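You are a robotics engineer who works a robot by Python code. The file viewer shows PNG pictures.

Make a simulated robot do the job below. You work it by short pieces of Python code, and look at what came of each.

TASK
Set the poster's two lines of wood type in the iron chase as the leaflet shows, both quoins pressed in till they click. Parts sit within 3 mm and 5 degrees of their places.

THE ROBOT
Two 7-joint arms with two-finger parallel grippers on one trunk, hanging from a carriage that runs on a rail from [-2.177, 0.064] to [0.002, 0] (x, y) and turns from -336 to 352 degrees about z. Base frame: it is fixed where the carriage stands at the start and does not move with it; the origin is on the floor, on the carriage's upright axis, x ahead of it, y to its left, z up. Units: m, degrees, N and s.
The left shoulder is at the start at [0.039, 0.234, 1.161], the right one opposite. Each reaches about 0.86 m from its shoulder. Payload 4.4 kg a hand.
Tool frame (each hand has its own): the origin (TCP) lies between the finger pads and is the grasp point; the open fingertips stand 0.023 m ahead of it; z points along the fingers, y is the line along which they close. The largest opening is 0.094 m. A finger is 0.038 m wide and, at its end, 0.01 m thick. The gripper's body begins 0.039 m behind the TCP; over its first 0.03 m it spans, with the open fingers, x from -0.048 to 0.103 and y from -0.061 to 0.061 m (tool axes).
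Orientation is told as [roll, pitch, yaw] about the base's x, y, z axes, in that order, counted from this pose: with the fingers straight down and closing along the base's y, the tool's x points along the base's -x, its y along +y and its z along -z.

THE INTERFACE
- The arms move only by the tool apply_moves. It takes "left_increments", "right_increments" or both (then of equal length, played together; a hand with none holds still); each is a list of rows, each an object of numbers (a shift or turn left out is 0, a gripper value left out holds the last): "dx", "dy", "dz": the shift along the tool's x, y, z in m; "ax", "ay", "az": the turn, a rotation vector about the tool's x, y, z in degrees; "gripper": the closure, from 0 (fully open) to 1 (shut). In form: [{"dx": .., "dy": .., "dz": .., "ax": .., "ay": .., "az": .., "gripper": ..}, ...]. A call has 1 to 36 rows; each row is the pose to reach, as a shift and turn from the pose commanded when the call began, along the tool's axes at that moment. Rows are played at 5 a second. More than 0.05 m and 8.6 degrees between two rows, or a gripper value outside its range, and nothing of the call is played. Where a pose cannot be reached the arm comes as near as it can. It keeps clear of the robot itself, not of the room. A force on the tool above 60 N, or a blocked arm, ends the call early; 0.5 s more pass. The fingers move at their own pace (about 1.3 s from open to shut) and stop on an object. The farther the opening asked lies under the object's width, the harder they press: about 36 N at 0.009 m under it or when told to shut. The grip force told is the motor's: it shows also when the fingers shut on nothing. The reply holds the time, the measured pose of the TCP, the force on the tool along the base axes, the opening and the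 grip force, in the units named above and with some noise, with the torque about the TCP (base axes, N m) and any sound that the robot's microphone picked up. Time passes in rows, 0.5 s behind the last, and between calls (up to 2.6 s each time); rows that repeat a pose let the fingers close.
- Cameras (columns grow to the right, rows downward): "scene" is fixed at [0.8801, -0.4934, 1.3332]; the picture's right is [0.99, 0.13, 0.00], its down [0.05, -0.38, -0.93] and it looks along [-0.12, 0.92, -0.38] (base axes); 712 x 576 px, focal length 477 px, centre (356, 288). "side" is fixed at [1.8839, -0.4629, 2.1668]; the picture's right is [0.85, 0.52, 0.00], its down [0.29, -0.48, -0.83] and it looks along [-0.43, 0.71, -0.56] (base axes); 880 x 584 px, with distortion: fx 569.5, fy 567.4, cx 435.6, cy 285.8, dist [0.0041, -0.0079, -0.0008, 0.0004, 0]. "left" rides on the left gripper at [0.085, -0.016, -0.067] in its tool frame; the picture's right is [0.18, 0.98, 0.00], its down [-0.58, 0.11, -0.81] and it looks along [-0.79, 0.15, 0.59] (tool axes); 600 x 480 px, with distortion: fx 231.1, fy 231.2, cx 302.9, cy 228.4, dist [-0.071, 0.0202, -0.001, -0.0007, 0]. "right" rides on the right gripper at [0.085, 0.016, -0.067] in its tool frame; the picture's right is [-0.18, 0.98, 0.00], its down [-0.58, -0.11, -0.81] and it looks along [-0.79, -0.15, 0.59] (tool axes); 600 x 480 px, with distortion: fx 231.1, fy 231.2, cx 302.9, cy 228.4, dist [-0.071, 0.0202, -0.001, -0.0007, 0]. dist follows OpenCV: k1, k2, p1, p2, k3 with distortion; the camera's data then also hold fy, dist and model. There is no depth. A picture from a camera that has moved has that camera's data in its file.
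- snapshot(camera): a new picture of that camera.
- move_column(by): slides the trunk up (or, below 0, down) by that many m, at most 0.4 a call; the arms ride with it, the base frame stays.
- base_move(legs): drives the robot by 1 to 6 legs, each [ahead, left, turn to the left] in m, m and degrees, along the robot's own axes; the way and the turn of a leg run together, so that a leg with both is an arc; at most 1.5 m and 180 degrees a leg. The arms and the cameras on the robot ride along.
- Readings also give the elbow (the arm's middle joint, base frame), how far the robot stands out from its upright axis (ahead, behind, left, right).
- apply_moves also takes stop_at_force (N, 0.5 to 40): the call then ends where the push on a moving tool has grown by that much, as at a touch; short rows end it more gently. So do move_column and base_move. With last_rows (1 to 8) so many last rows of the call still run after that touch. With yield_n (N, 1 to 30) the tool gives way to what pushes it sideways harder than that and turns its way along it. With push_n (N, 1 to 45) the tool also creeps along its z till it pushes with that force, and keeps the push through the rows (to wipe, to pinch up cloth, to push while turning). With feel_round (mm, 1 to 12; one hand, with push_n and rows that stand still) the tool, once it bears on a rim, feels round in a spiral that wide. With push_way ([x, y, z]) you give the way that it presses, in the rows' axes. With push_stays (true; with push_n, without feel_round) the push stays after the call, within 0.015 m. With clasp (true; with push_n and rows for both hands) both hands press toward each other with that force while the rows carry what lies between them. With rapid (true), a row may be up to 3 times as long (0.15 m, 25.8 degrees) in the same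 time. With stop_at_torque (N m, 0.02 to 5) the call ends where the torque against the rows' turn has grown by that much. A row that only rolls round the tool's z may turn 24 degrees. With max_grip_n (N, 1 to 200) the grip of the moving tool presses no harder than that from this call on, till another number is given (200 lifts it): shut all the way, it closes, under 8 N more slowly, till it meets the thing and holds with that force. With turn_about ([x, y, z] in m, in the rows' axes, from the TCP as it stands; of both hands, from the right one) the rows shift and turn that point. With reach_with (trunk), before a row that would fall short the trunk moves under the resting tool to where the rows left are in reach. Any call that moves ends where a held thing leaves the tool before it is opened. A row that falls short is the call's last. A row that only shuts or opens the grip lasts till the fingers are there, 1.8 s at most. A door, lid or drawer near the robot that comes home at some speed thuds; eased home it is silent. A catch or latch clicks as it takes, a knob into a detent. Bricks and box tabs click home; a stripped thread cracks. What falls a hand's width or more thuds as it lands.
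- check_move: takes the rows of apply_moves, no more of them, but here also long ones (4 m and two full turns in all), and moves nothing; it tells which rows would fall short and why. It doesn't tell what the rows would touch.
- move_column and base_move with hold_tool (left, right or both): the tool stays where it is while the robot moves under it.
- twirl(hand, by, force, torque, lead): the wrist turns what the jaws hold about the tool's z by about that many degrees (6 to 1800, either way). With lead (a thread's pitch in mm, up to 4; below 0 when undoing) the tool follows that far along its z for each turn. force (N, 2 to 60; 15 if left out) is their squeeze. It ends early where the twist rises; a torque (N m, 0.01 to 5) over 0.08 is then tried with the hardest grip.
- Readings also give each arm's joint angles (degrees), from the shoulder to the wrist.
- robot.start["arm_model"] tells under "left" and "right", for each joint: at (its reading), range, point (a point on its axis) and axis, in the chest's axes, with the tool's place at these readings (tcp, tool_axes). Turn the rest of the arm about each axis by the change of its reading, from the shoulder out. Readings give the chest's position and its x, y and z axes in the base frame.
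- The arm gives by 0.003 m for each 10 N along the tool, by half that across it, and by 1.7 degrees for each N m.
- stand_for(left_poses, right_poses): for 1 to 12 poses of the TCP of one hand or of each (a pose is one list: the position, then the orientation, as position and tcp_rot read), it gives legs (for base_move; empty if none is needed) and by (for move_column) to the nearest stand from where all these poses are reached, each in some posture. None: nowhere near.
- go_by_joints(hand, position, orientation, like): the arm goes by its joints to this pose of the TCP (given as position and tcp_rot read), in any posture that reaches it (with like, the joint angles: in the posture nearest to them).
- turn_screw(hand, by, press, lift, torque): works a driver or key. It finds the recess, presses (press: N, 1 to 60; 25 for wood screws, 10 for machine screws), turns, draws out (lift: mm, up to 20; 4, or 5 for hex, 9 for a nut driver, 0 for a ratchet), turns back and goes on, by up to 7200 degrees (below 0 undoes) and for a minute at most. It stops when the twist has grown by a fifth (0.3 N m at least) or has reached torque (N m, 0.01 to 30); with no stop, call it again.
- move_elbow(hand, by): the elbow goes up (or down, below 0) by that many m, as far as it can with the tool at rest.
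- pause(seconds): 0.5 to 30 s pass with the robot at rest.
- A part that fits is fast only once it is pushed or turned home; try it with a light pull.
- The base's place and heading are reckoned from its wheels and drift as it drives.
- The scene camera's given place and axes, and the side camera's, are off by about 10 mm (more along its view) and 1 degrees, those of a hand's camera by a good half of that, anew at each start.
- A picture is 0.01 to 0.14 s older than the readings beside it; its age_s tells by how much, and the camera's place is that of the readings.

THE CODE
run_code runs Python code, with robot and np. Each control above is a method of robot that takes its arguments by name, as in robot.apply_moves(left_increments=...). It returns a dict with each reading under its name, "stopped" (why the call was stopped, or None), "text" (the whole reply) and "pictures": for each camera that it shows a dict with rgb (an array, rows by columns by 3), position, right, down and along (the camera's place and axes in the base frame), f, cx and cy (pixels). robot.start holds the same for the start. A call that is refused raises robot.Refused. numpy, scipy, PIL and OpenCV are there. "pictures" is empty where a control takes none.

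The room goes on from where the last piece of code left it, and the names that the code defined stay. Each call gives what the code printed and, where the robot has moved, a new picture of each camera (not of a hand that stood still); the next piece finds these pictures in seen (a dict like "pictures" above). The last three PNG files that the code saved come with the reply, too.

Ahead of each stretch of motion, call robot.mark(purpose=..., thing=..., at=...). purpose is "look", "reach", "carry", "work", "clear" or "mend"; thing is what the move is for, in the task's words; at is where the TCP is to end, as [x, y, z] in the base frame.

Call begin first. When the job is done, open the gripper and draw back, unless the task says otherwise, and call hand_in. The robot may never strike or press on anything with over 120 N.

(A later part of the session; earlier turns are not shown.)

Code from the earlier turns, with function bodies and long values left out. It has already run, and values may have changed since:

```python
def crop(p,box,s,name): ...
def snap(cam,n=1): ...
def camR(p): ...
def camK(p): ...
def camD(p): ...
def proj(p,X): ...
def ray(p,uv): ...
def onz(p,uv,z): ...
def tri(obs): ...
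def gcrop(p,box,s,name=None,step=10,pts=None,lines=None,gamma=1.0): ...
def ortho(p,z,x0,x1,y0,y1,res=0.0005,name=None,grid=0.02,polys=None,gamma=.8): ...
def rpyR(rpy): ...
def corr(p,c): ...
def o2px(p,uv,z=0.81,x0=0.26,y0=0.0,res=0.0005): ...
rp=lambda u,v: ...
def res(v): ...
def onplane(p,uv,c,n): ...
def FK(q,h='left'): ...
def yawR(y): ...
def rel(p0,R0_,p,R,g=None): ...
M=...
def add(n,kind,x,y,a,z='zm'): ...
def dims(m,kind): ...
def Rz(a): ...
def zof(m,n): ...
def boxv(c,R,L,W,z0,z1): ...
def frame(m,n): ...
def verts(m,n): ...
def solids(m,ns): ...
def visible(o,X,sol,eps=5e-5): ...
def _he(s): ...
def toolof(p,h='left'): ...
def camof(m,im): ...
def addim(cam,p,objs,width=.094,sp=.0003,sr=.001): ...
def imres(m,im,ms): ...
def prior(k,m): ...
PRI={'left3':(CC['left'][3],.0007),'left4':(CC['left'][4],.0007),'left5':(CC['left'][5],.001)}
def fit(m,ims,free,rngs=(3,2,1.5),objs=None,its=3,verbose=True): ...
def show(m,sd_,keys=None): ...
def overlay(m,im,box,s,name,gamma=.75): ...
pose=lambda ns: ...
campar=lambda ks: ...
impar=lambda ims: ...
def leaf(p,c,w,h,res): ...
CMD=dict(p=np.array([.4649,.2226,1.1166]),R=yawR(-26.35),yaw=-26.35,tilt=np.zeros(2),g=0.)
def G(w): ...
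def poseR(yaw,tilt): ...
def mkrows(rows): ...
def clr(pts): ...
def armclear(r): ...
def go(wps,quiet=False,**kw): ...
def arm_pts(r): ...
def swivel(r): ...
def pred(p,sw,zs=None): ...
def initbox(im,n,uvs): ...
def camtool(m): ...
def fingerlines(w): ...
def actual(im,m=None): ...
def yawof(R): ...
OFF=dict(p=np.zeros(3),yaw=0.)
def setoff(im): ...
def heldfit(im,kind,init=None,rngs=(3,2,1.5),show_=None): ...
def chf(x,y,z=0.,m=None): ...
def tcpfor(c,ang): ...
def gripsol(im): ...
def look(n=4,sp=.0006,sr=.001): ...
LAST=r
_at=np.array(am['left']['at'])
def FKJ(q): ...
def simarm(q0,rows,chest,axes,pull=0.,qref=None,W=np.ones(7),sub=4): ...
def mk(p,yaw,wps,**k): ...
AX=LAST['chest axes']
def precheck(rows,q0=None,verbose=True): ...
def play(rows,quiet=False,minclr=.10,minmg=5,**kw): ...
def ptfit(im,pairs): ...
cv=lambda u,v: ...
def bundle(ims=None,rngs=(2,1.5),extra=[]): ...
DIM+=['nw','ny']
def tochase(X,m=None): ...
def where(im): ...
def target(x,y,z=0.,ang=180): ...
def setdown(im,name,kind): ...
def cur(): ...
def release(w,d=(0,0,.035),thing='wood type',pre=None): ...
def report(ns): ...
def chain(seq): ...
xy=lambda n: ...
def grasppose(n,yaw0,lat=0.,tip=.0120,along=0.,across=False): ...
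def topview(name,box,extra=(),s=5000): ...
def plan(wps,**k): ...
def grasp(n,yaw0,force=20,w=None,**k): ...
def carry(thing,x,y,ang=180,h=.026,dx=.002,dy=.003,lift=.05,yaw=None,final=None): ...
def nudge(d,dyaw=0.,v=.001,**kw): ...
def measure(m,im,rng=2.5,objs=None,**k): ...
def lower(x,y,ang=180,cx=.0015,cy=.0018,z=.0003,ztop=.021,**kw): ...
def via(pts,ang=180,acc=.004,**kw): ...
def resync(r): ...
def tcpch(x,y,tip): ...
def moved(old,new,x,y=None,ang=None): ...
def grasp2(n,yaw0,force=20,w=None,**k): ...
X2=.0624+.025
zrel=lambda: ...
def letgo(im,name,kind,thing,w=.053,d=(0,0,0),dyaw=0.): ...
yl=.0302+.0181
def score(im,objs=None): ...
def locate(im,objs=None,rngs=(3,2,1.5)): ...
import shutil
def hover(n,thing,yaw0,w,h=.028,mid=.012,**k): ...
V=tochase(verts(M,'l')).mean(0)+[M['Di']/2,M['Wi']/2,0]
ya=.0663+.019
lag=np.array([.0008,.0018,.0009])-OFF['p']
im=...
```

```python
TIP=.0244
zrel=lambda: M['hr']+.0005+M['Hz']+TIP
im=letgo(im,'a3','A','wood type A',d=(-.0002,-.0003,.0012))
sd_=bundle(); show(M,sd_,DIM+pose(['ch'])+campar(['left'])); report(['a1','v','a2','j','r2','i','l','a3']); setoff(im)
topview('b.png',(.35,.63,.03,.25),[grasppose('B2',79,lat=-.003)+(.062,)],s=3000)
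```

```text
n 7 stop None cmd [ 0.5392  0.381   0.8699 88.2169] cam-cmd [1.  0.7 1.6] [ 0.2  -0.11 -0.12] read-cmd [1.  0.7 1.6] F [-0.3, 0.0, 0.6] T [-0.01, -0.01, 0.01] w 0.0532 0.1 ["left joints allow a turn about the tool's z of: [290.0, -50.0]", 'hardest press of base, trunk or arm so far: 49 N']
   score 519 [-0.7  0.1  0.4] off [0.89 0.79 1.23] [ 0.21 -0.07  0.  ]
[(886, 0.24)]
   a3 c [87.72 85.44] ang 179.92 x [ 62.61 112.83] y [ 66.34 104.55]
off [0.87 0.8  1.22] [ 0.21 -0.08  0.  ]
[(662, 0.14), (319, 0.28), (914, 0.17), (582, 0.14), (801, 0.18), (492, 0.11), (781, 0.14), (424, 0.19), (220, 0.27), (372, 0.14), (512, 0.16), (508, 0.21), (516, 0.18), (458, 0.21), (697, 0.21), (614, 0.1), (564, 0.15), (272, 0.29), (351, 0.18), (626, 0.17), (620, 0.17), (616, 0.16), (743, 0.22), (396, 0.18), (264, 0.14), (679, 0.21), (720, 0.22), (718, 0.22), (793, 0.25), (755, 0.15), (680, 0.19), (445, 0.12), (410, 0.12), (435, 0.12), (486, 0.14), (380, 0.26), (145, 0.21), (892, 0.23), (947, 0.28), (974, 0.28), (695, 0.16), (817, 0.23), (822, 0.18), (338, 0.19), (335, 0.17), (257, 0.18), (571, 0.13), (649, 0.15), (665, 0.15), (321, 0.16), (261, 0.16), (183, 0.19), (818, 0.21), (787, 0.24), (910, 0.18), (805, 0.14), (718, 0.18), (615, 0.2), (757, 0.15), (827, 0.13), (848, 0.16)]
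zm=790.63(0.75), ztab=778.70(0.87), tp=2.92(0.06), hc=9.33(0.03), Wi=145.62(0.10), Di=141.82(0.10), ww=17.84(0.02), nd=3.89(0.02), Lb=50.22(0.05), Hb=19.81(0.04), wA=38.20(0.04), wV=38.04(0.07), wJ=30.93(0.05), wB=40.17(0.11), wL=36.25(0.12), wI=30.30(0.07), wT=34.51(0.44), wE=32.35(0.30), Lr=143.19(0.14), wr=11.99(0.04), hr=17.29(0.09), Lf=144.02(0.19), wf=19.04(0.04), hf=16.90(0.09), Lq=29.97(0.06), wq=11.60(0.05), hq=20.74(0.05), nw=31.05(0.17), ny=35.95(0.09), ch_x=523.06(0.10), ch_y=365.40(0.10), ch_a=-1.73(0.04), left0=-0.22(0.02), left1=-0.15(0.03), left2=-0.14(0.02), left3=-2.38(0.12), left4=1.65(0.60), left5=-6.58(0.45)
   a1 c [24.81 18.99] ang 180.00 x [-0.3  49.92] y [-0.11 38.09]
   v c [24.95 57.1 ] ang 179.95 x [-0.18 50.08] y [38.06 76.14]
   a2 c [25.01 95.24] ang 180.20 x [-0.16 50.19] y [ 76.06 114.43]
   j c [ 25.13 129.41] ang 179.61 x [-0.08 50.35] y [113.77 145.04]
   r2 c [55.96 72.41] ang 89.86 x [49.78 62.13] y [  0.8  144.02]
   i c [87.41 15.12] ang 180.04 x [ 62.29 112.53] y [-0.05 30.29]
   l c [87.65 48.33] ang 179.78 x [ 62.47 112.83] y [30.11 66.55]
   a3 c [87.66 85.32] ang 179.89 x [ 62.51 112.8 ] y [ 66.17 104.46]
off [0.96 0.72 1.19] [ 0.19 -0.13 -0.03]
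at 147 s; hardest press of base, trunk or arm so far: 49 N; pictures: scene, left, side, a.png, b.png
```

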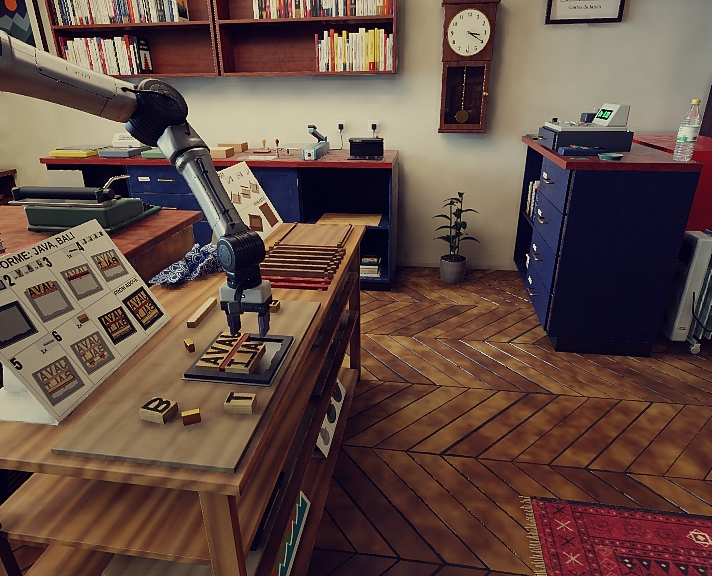

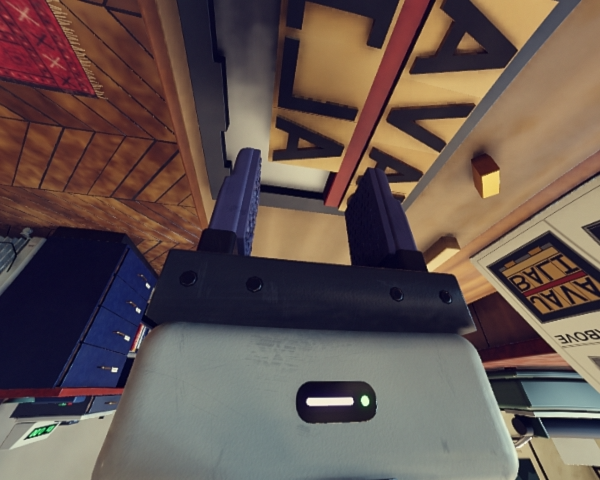

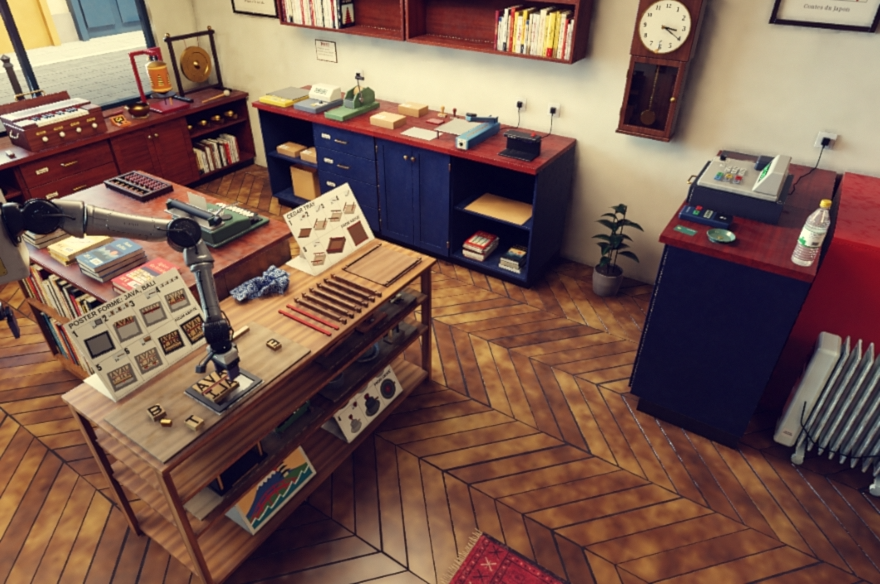

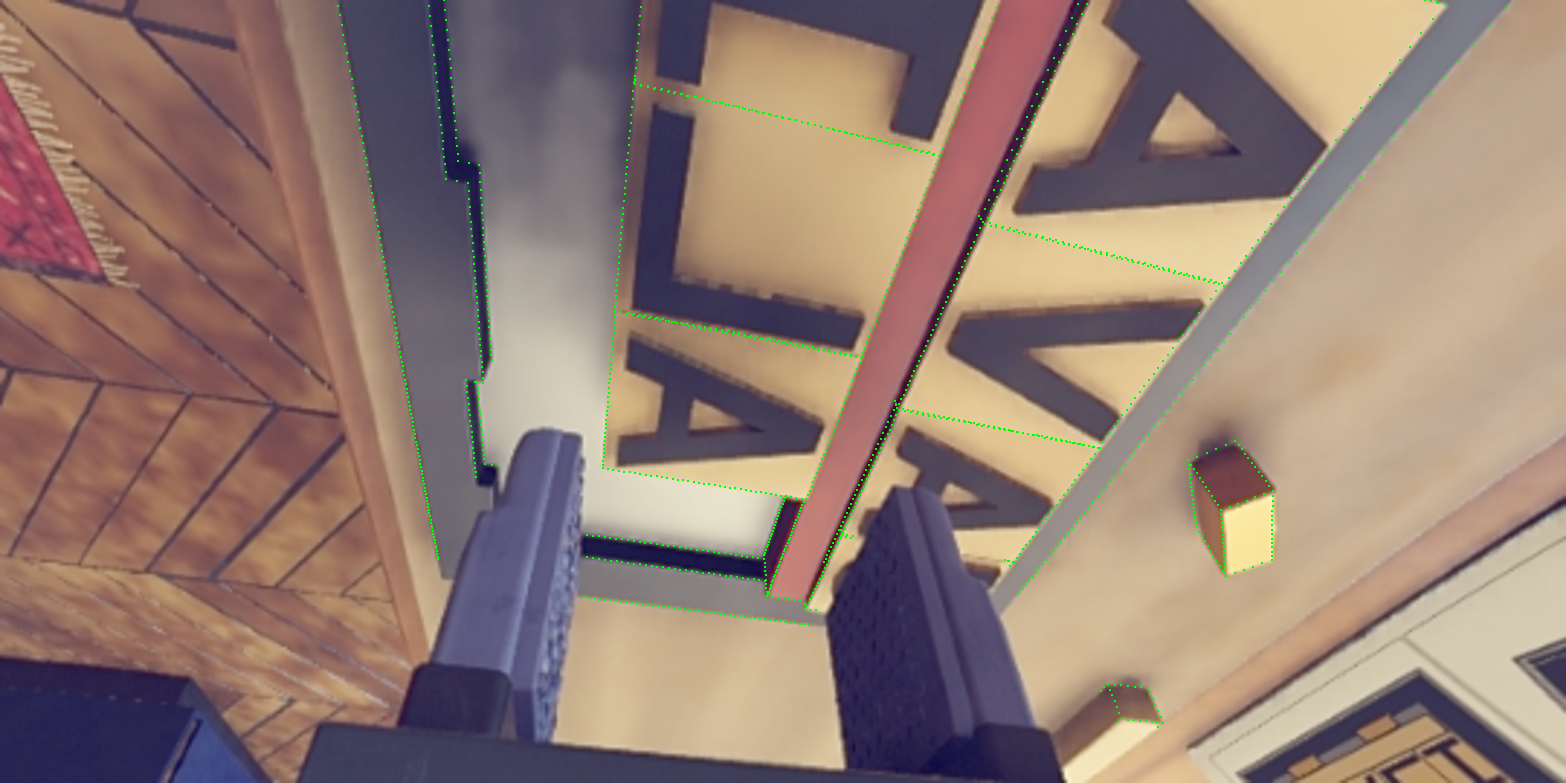

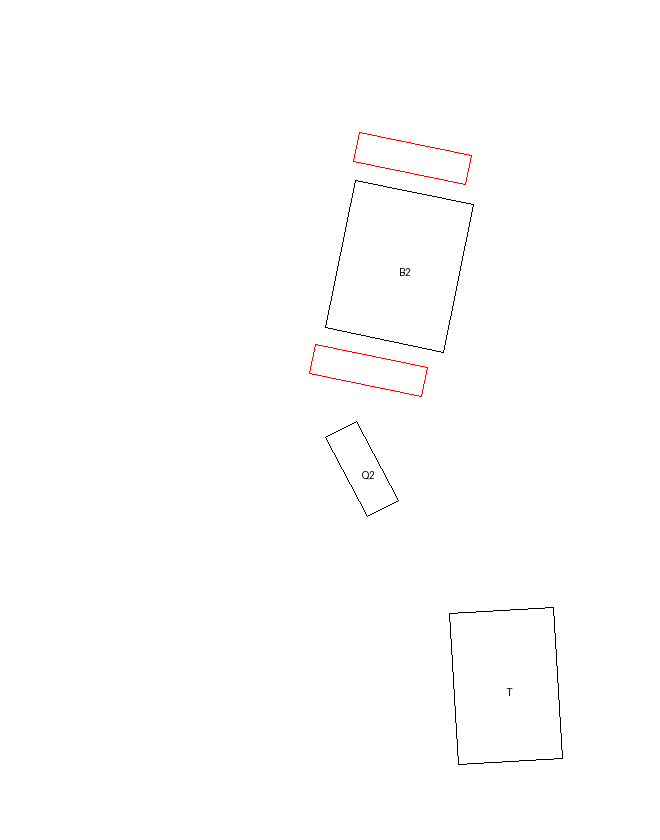

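```python
im=hover('B2','wood type B',79,.062,lat=-.003,tip=.0160,h=.026,mid=.016)
```

```text
pre: clear 0.277 margin [87. 75. 70. 41. 86. 55. 16.] q [ 21.  57. -70. 101.  44. -60. 155.] sw 5
n 14 stop None cmd [ 0.4372  0.1594  0.8544 78.3998] cam-cmd [ 0.4 -1.4 -0.3] [0.14 0.18 0.3 ] read-cmd [ 0.4 -1.4 -0.3] F [-0.4, -0.5, 0.6] T [0.02, 0.02, 0.0] w 0.0623 0.0 ["left joints allow a turn about the tool's z of: [360.0, -20.0]", 'hardest press of base, trunk or arm so far: 49 N']
   q [28.6, 57.5, -80.3, 100.5, 45.9, -56.5, 159.0] elbow [0.3737, 0.4077, 1.2159] chest [-0.0008, 0.0, 1.411] clear [0.297 0.278]
   score 198 [ 0.3 -0.6  0.6] off [ 1.05 -0.31 -0.01] [0.   0.15 0.37]
[(276, 0.15)]
B2_x=438.39(0.25), B2_y=163.01(0.20), B2_a=-11.63(0.29), im61_0=0.02(0.05), im61_1=0.01(0.05), im61_2=0.01(0.05), im61_3=0.59(0.26), im61_4=-0.62(0.21), im61_5=0.26(0.33)
off [ 0.74 -0.53  0.2 ] [0.   0.15 0.37]
at 150 s; hardest press of base, trunk or arm so far: 49 N; pictures: scene, left, side, a.png
```

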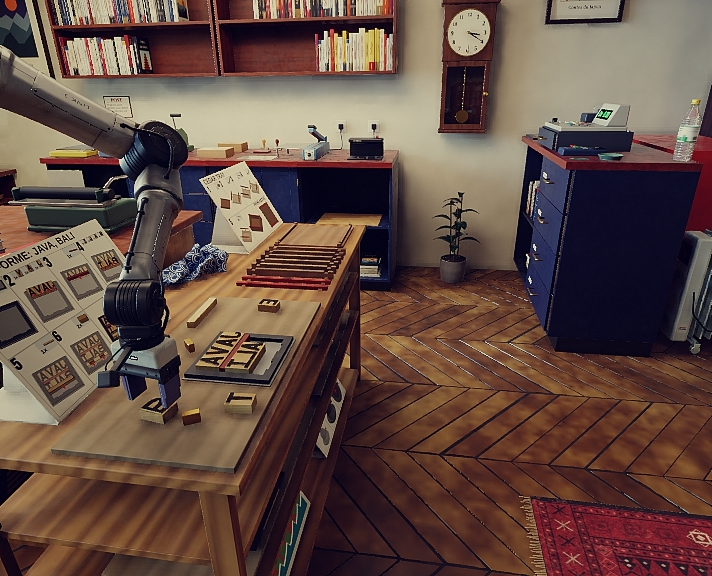

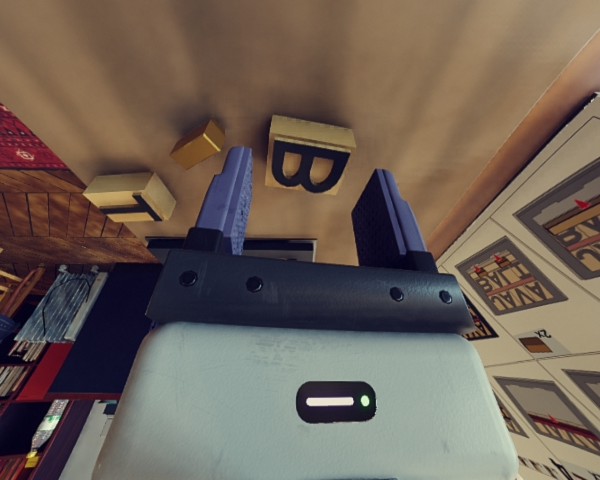

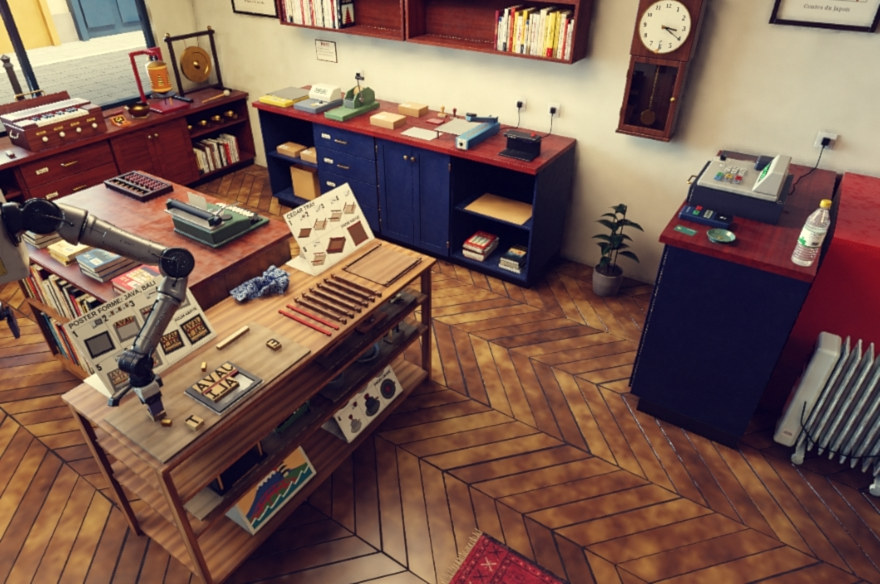

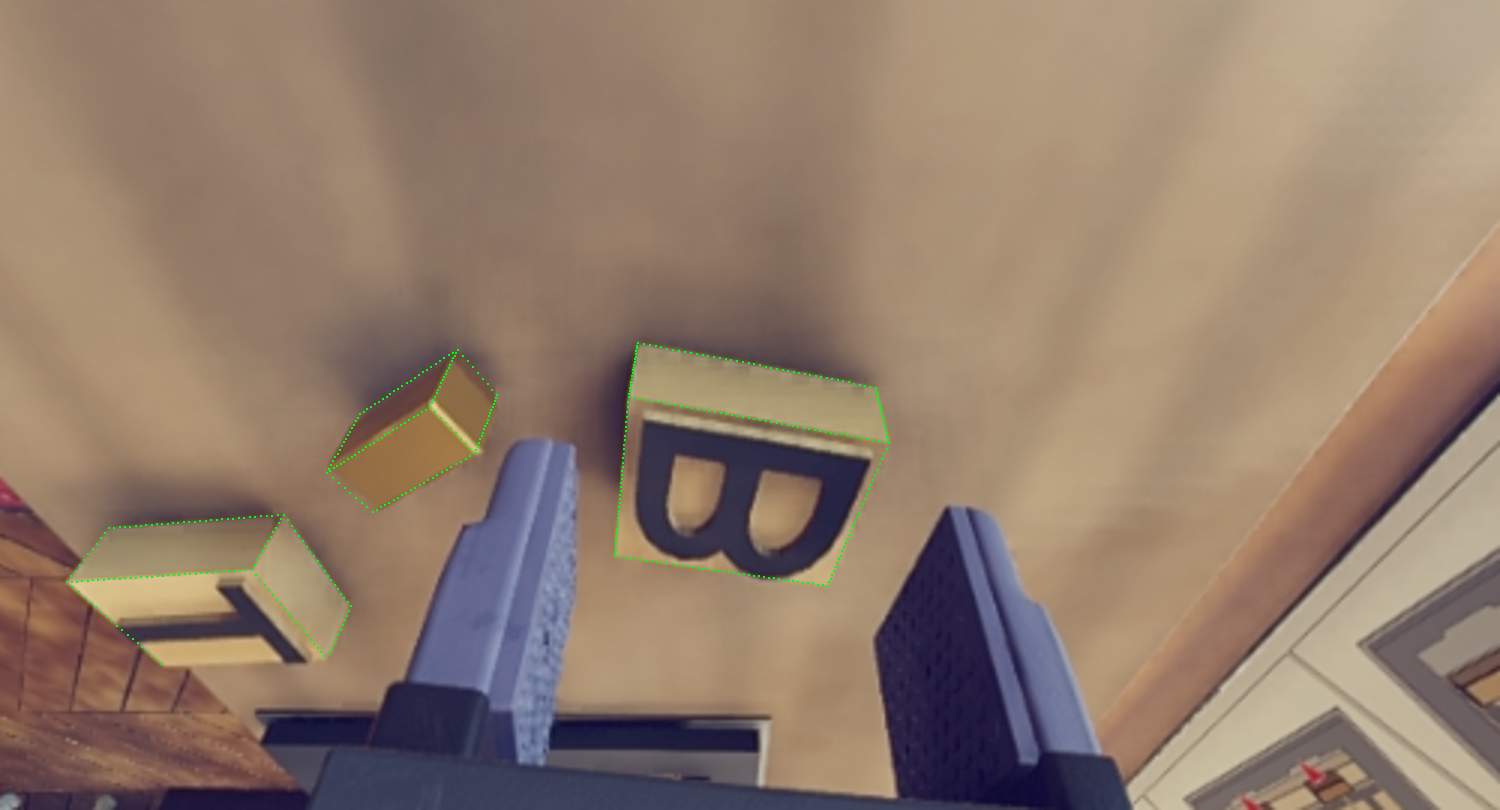

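```python
im=grasp2('B2',79,lat=-.003,tip=.0158)
assert .047<LAST['left_gripper_width']<.051
yb=.1045+.0201
OFF['p']=np.array([0,.0008,.0008])
im=carry('wood type B',X2,yb,dy=.0025,yaw=-92)
```

```text
n 7 stop None cmd [ 0.437   0.1606  0.83   78.0019] cam-cmd [-0.5 -0.2 -0. ] [-0.08  0.12  0.2 ] read-cmd [-0.5 -0.2 -0. ] F [0.2, 0.6, -1.2] T [0.02, 0.02, 0.04] w 0.0623 0.0 ["left joints allow a turn about the tool's z of: [360.0, -100.0]", 'hardest press of base, trunk or arm so far: 49 N']
off [-0.37  0.04 -0.11] [-0.06  0.17  0.3 ]
   dz -0.5
n 2 stop None cmd [ 0.437   0.1606  0.8295 78.0019] cam-cmd [-0.5 -0.1  0.4] [-0.08  0.12  0.2 ] read-cmd [-0.5 -0.1  0.4] F [-0.2, 0.7, -0.4] T [0.01, 0.01, 0.02] w 0.049 17.5 ["left joints allow a turn about the tool's z of: [360.0, -100.0]", 'hardest press of base, trunk or arm so far: 49 N']
off [-0.27  0.2  -0.  ] [-0.07  0.13  0.3 ]
[(95, 0.08)]
H_x=2.63(0.32), H_y=0.19(0.21), Hz=-39.00(0.42), H_a=-89.99(0.25), H_r=0.08(0.29), H_p=-0.11(0.40)
[(94, 0.08)]
H_x=2.59(0.25), H_y=0.18(0.20), Hz=-38.94(0.30), H_a=-89.99(0.24), H_r=0.09(0.29), H_p=-0.11(0.40)
   pre: clear 0.267 margin [92. 72. 63. 39. 76. 56. 14.] q [ 26.  72. -78.  71.  88. -37. -68.] sw 39
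n 29 stop None cmd [  0.543    0.421    0.8577 -92.0483] cam-cmd [ 1.1  1.5 -0.1] [ 0.    0.   -0.15] read-cmd [ 1.1  1.5 -0.1] F [0.5, -1.2, -0.7] T [0.01, -0.02, 0.0] w 0.049 17.3 ["left joints allow a turn about the tool's z of: [100.0, -240.0]", 'hardest press of base, trunk or arm so far: 49 N']
   q [39.2, 71.8, -97.8, 70.4, 94.9, -31.9, -68.8] elbow [0.3696, 0.4626, 1.292] chest [-0.0006, -0.0013, 1.411] clear [0.339 0.351]
   score 448 [-0.   0.4 -0.3] off [1.46 1.79 0.21] [ 0.06  0.03 -0.08]
[(63, 0.08)]
H_x=2.49(0.26), H_y=0.17(0.20), Hz=-38.84(0.34), H_a=-89.99(0.25), H_r=0.02(0.42), H_p=-0.10(0.43)
   held: c [19.79 55.52 25.5 ] ang 179.62 tilt [ 0.14 -0.04] x from head wall [ 65.46 115.94] y from -wall [108.08 148.58] z 25.43
at 159 s; hardest press of base, trunk or arm so far: 49 N; pictures: scene, left, side, b.png, a.png
```

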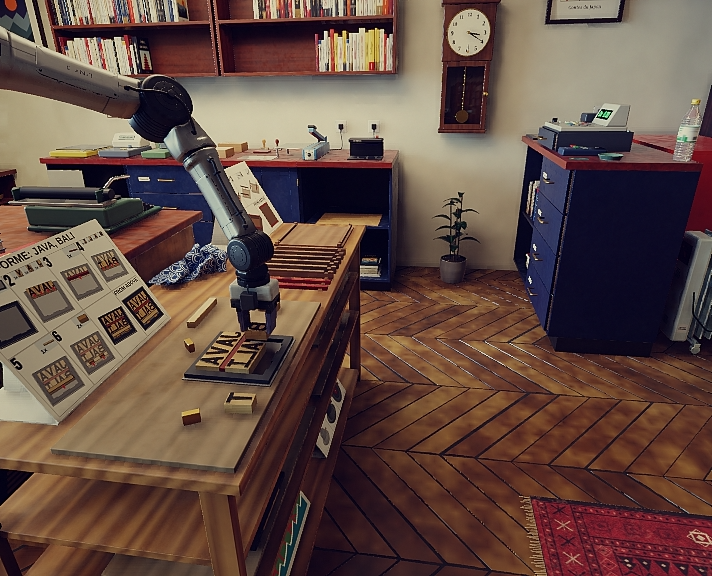

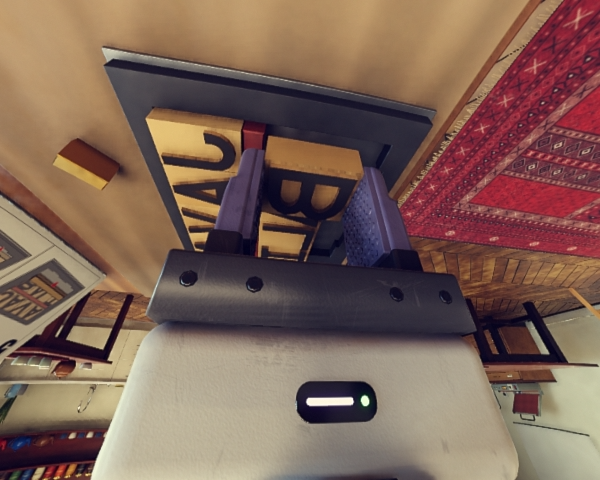

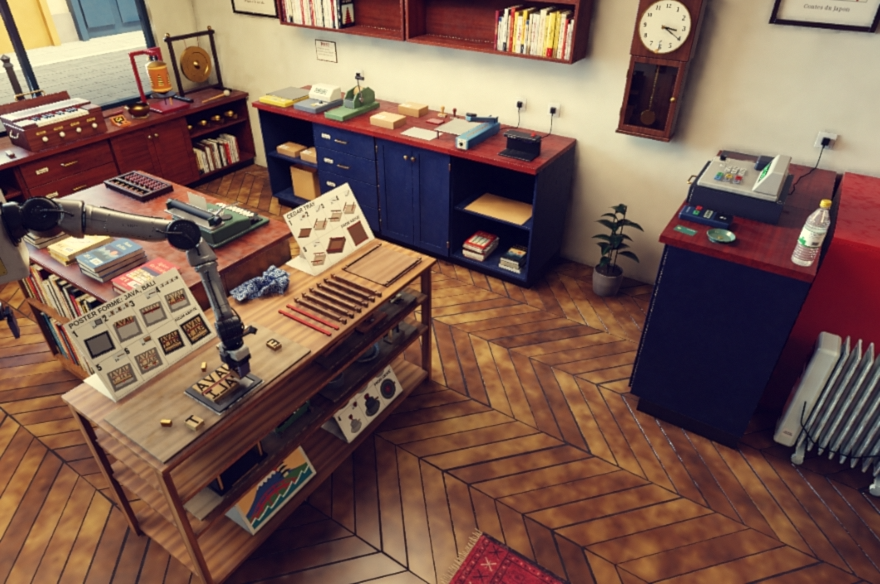

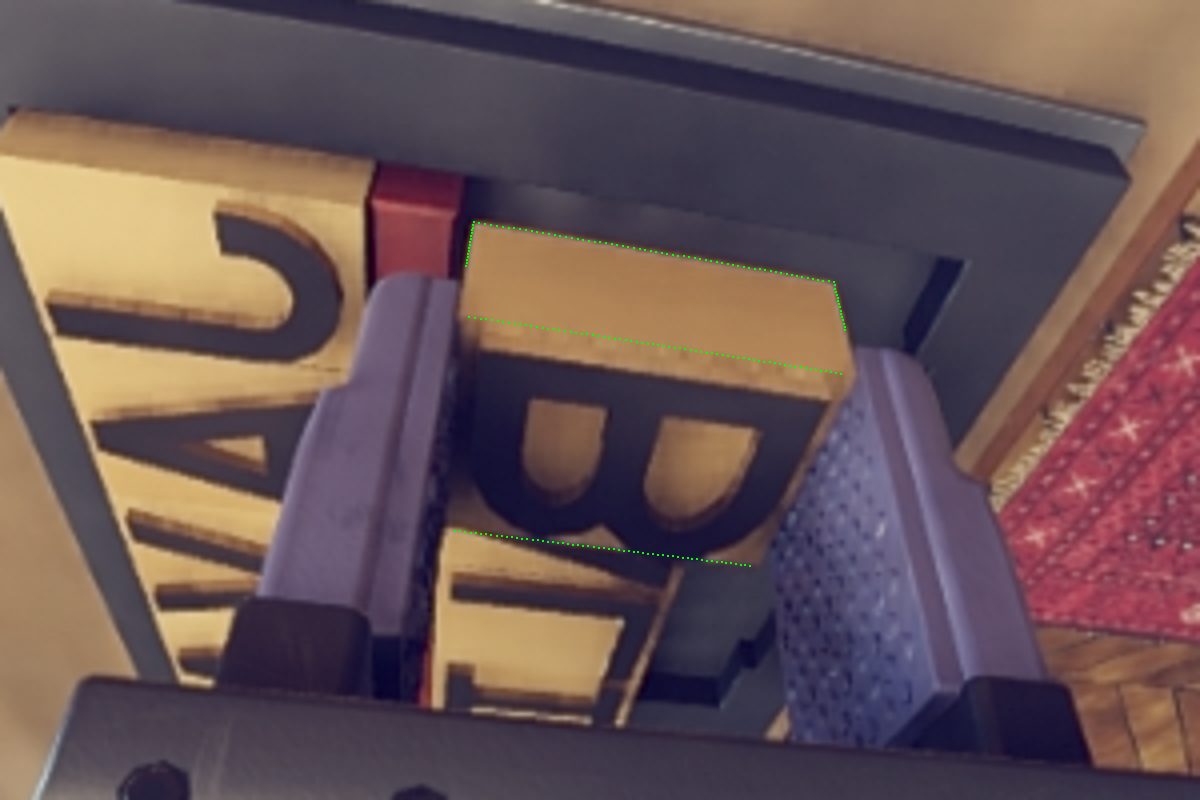

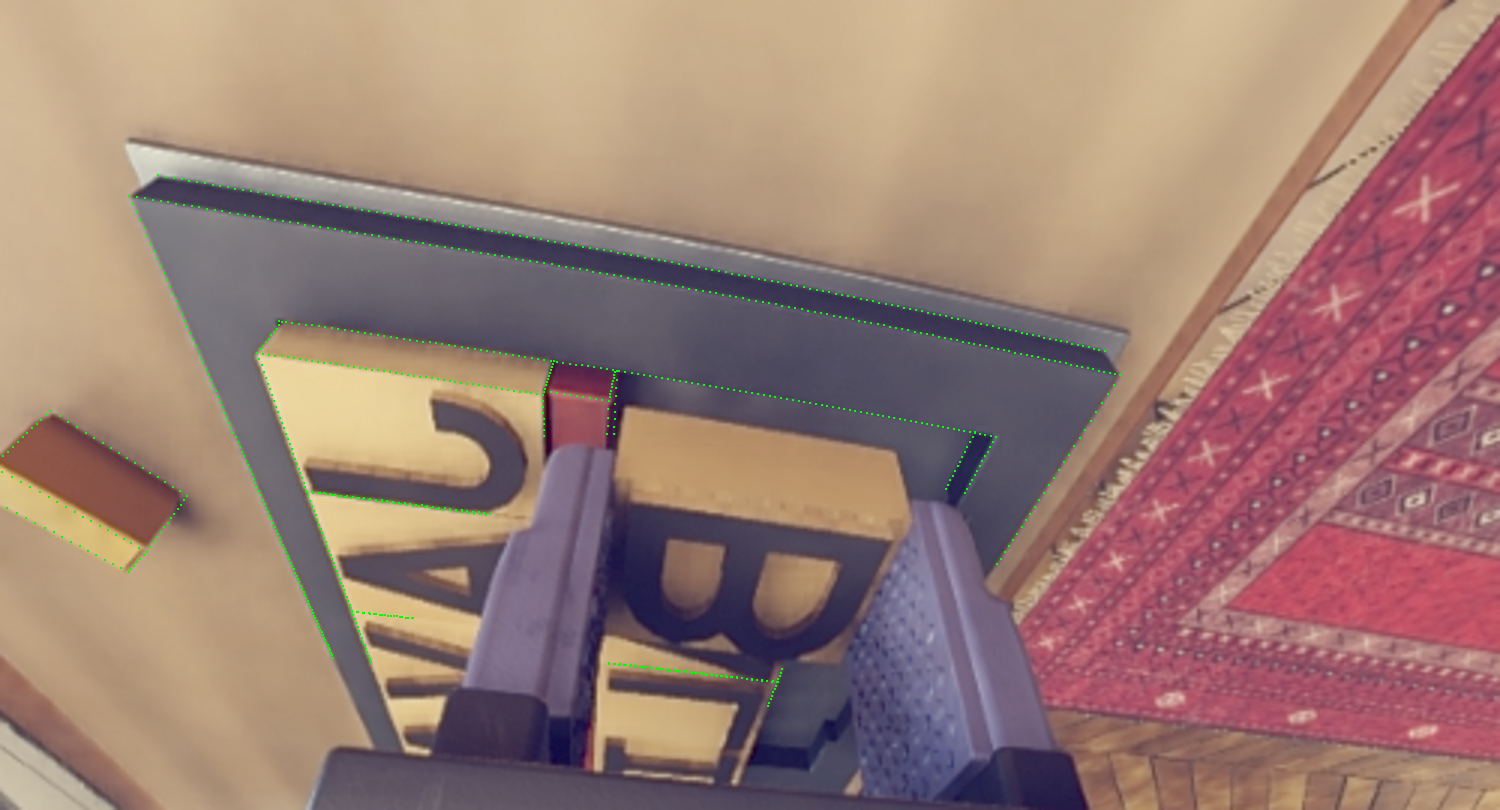

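```python
im=via([(X2+.0018,yb+.0018,.020,.005),(X2+.0013,yb+.0012,.0145,.004),(X2+.0008,yb-.0003,.0115,.0012),(X2+.0006,yb-.0003,.008,.001),(X2+.0003,yb,zrel()-.0003,.0015)],stop_at_force=6)
```

```text
n 15 stop None cmd [  0.5399   0.4174   0.8352 -91.6658] cam-cmd [1.1 1.2 0.6] [-0.2   0.01  0.07] read-cmd [1.1 1.2 0.6] F [-0.2, -0.9, -0.4] T [-0.05, -0.01, -0.01] w 0.049 17.5 ["left joints allow a turn about the tool's z of: [100.0, -240.0]", 'hardest press of base, trunk or arm so far: 49 N']
   score 459 [-0.5  0.  -0.4] off [0.76 2.23 1.35] [-0.1  -0.    0.05]
[(50, 0.12)]
H_x=2.37(0.37), H_y=0.17(0.23), Hz=-38.93(0.33), H_a=-90.01(0.26), H_r=-0.06(0.39), H_p=-0.03(0.46)
   held: c [16.08 52.27  4.11] ang 180.11 tilt [0.03 0.04] x from head wall [ 61.84 112.14] y from -wall [104.94 145.2 ] z 4.09
at 163 s; hardest press of base, trunk or arm so far: 49 N; pictures: scene, left, side, a.png
```

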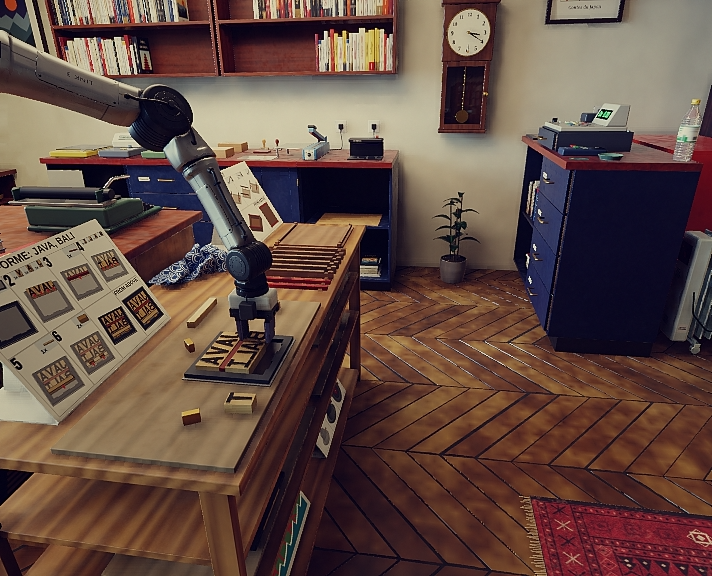

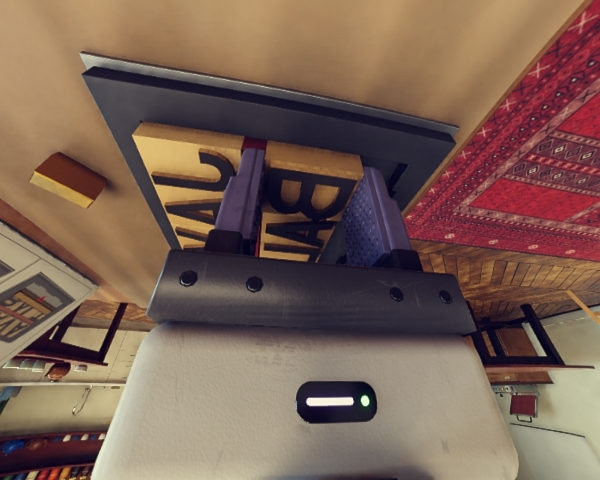

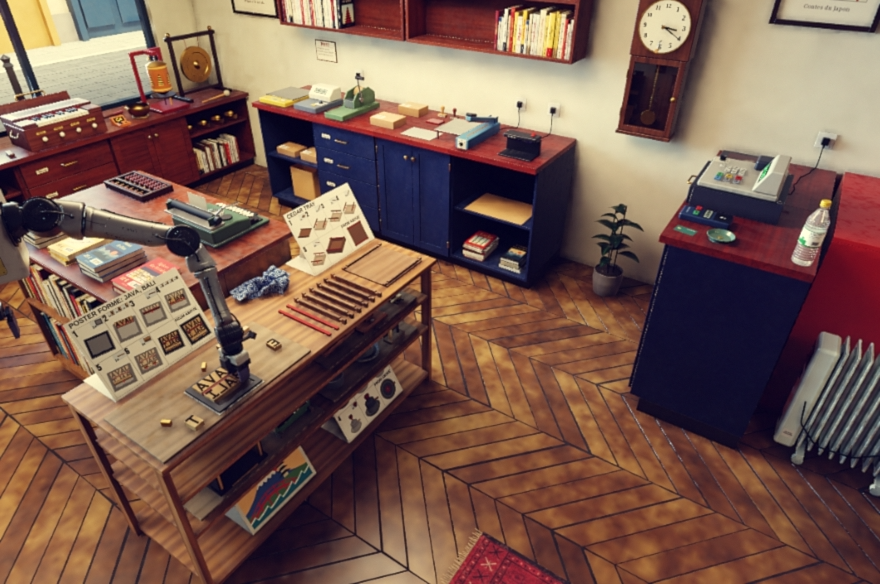

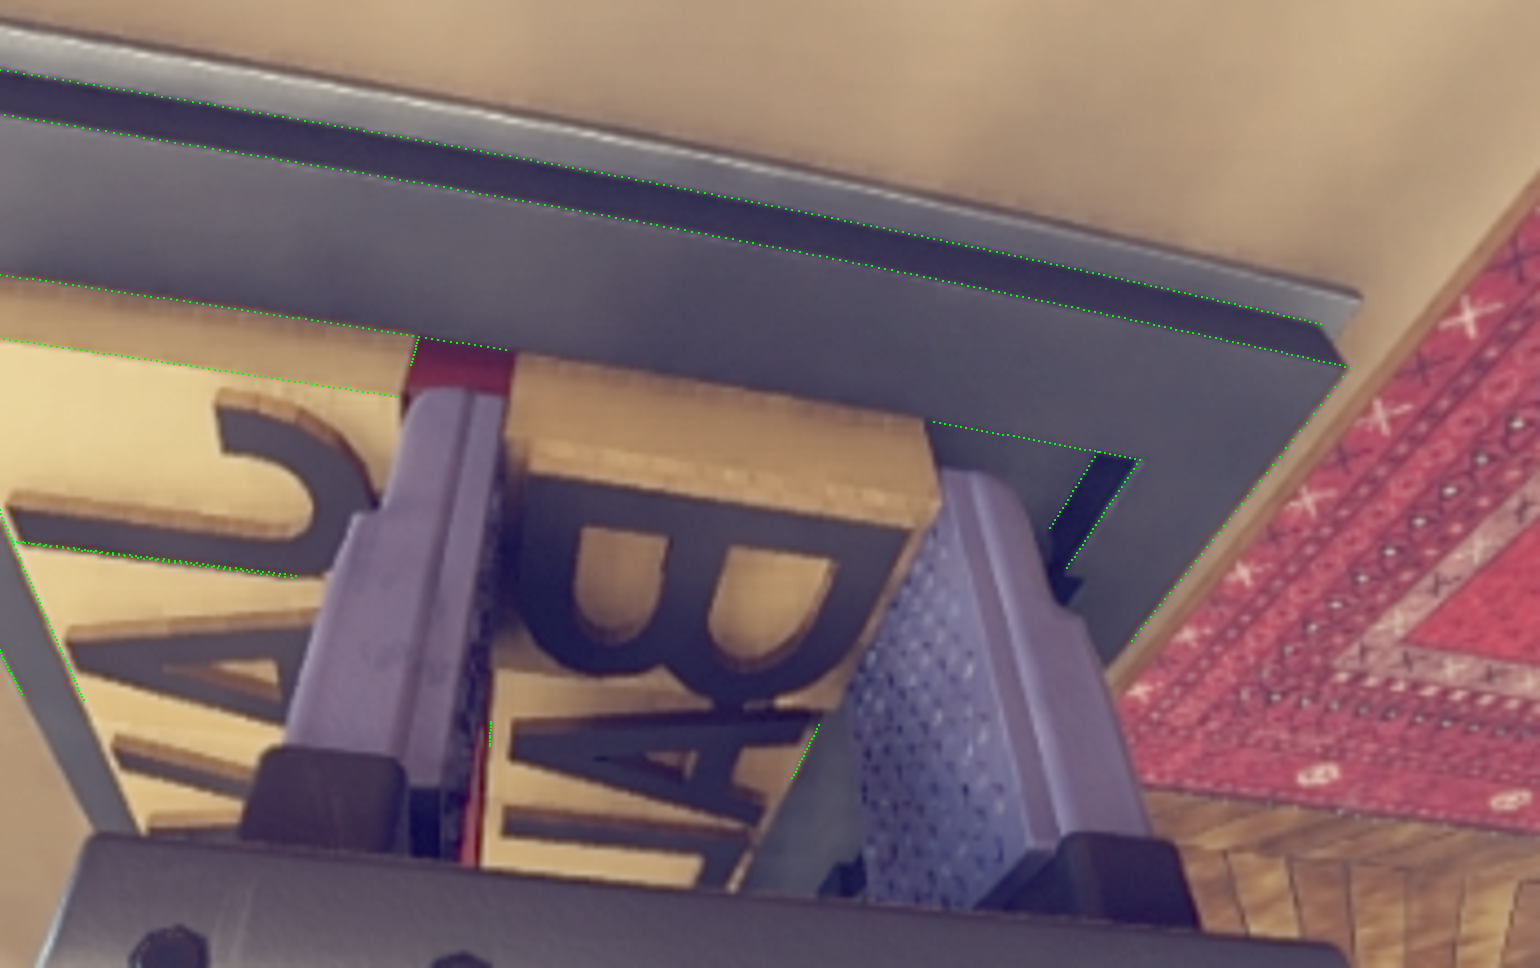

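```python
im=letgo(im,'b','B','wood type B',d=(.0001,-.0002,-.0009))
report(['i','l','a3','b'])
```

```text
n 7 stop None cmd [  0.5399   0.4172   0.8693 -91.6658] cam-cmd [-0.   2.1 -0.7] [-0.1   0.    0.07] read-cmd [-0.   2.1 -0.7] F [0.2, 0.2, 1.1] T [0.01, 0.02, 0.02] w 0.053 0.0 ["left joints allow a turn about the tool's z of: [100.0, -230.0]", 'hardest press of base, trunk or arm so far: 49 N']
   score 516 [ 0.1 -1.1  0.2] off [ 0.26  2.35 -0.34] [-0.01 -0.05  0.04]
[(770, 0.16)]
   b c [ 87.42 124.54] ang 180.11 x [ 62.27 112.57] y [104.4  144.67]
off [ 0.22  2.35 -0.34] [-0.01 -0.05  0.04]
   i c [87.41 15.12] ang 180.04 x [ 62.29 112.53] y [-0.05 30.29]
   l c [87.65 48.33] ang 179.78 x [ 62.47 112.83] y [30.11 66.55]
   a3 c [87.66 85.32] ang 179.89 x [ 62.51 112.8 ] y [ 66.17 104.46]
   b c [ 87.42 124.54] ang 180.11 x [ 62.27 112.57] y [104.4  144.67]
at 165 s; hardest press of base, trunk or arm so far: 49 N; pictures: scene, left, side, a.png
```

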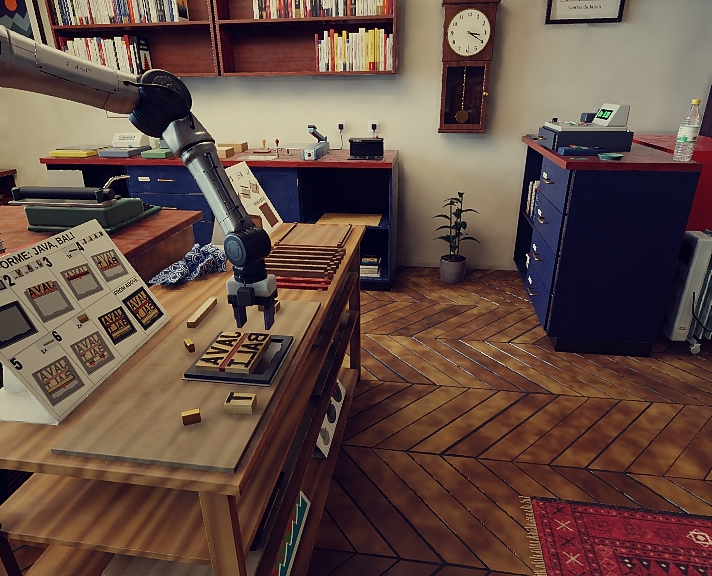

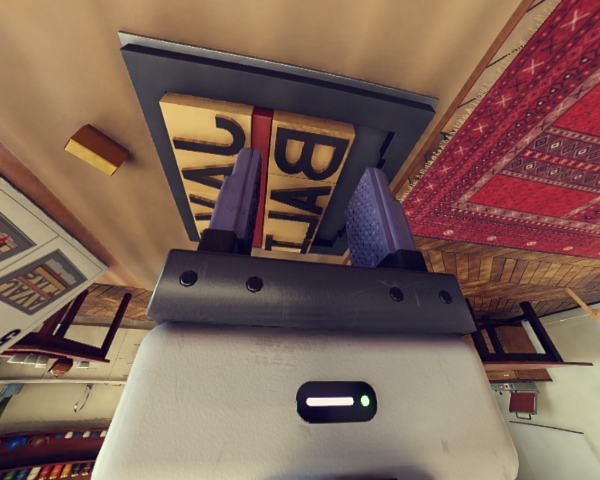

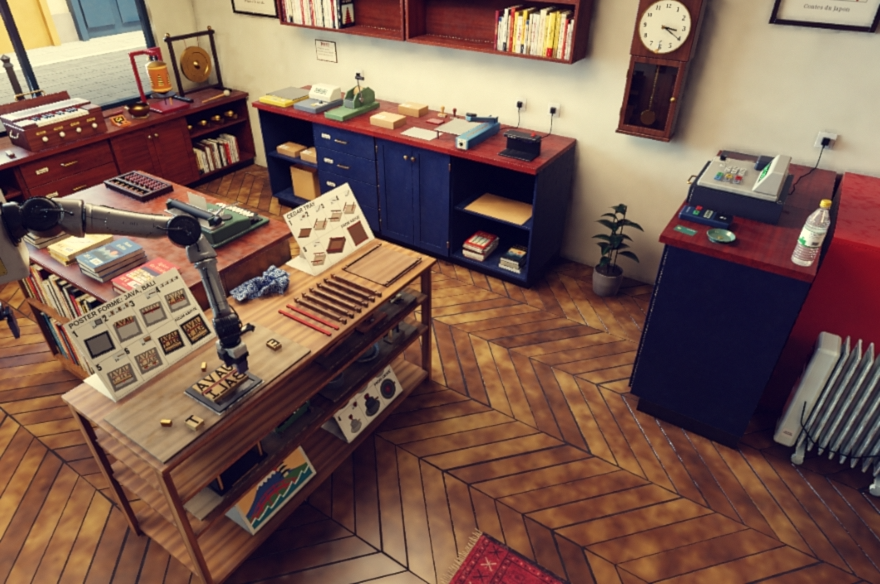

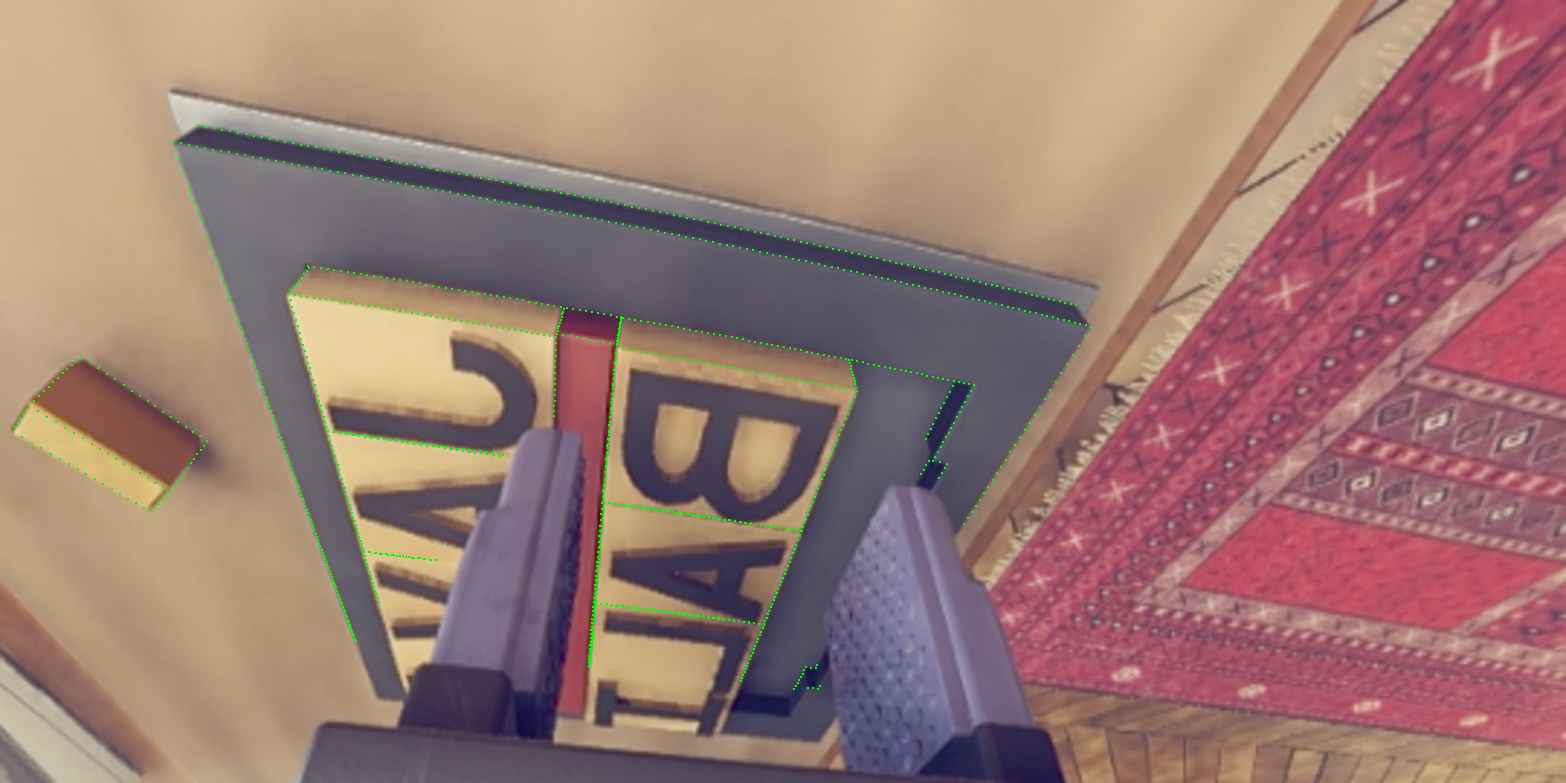

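```python
def chain2(seq):
    sv=dict(CMD);q=LAST['left_joint angles']
    for nm,p,yaw,tilt in seq:
        rw=plan([dict(p=np.r_[CMD['p'][:2],.875]),dict(p=p+[0,0,.045],yaw=yaw,tilt=tilt),dict(p=p)]); print(nm,end=''); q=precheck(rw,q)[2]; CMD.update(p=p,yaw=yaw,tilt=np.array(tilt))
    CMD.update(sv)
ex=Rz(M['ch_a'])[:,0]; ey=Rz(M['ch_a'])[:,1]
pF,yF=grasppose('F',-90,along=.012,tip=.0134,across=True); print(pF,yF)
chain2([('F',pF,yF,[0,0]),('f',chf(.066,.012,.042),-91.7,16*ey[:2]),('Q1',np.r_[xy('Q1'),.828],42,[0,0]),('q',chf(.083,.036,.035),-1.7,[0,0]),('Q2',np.r_[xy('Q2'),.828],-61,[0,0]),('q',chf(.083,-.036,.035),-1.7,[0,0])])
rows=plan([dict(p=pF+[0,0,.042],yaw=yF,w=.034),dict(p=pF)])
for pl in (0,.005,.01): print(simarm(LAST['left_joint angles'],rows,np.array(LAST['chest position']),AX,pl,_at)[-1].round(0))
print(robot.check_move(left_increments=mkrows(rows))['text'])
```

```text
[0.34884466 0.57290152 0.82703482] -89.6772298083471
F   pre: clear 0.175 margin [59. 61. 50. 62. 16. 82. 49.] q [  -7.   79.  -78.   71.  146.   -9. -122.] sw 83
f   pre: clear 0.178 margin [58. 61. 62. 41. 19. 50. 51.] q [ 32.  54. -69.  43.  91. -64. -83.] sw 18
Q1   pre: clear 0.216 margin [60. 66. 78. 43. 73. 50. 67.] q [ -6.  74. -59.  93.  52. -30. 102.] sw 49
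q   pre: clear 0.219 margin [58. 67. 88. 45. 85. 63. 68.] q [ 20.  56. -50.  49.  79. -51.   9.] sw 11
Q2   pre: clear 0.262 margin [ 83.  72.  87.  49.  86.  51. 156.] q [ 20.  49. -60.  85.  49. -61.   0.] sw -5
q   pre: clear 0.263 margin [ 81.  72.  88.  52.  99.  50. 147.] q [ 17.  52. -41.  58.  64. -57.  20.] sw -2
[  -2.   79.  -84.   71.  153.   -8. -128.]
[  -5.   79.  -80.   71.  149.   -9. -124.]
[  -7.   79.  -77.   71.  145.   -9. -122.]
every row is in reach
at 165 s; hardest press of base, trunk or arm so far: 49 N; pictures: scene, side
```

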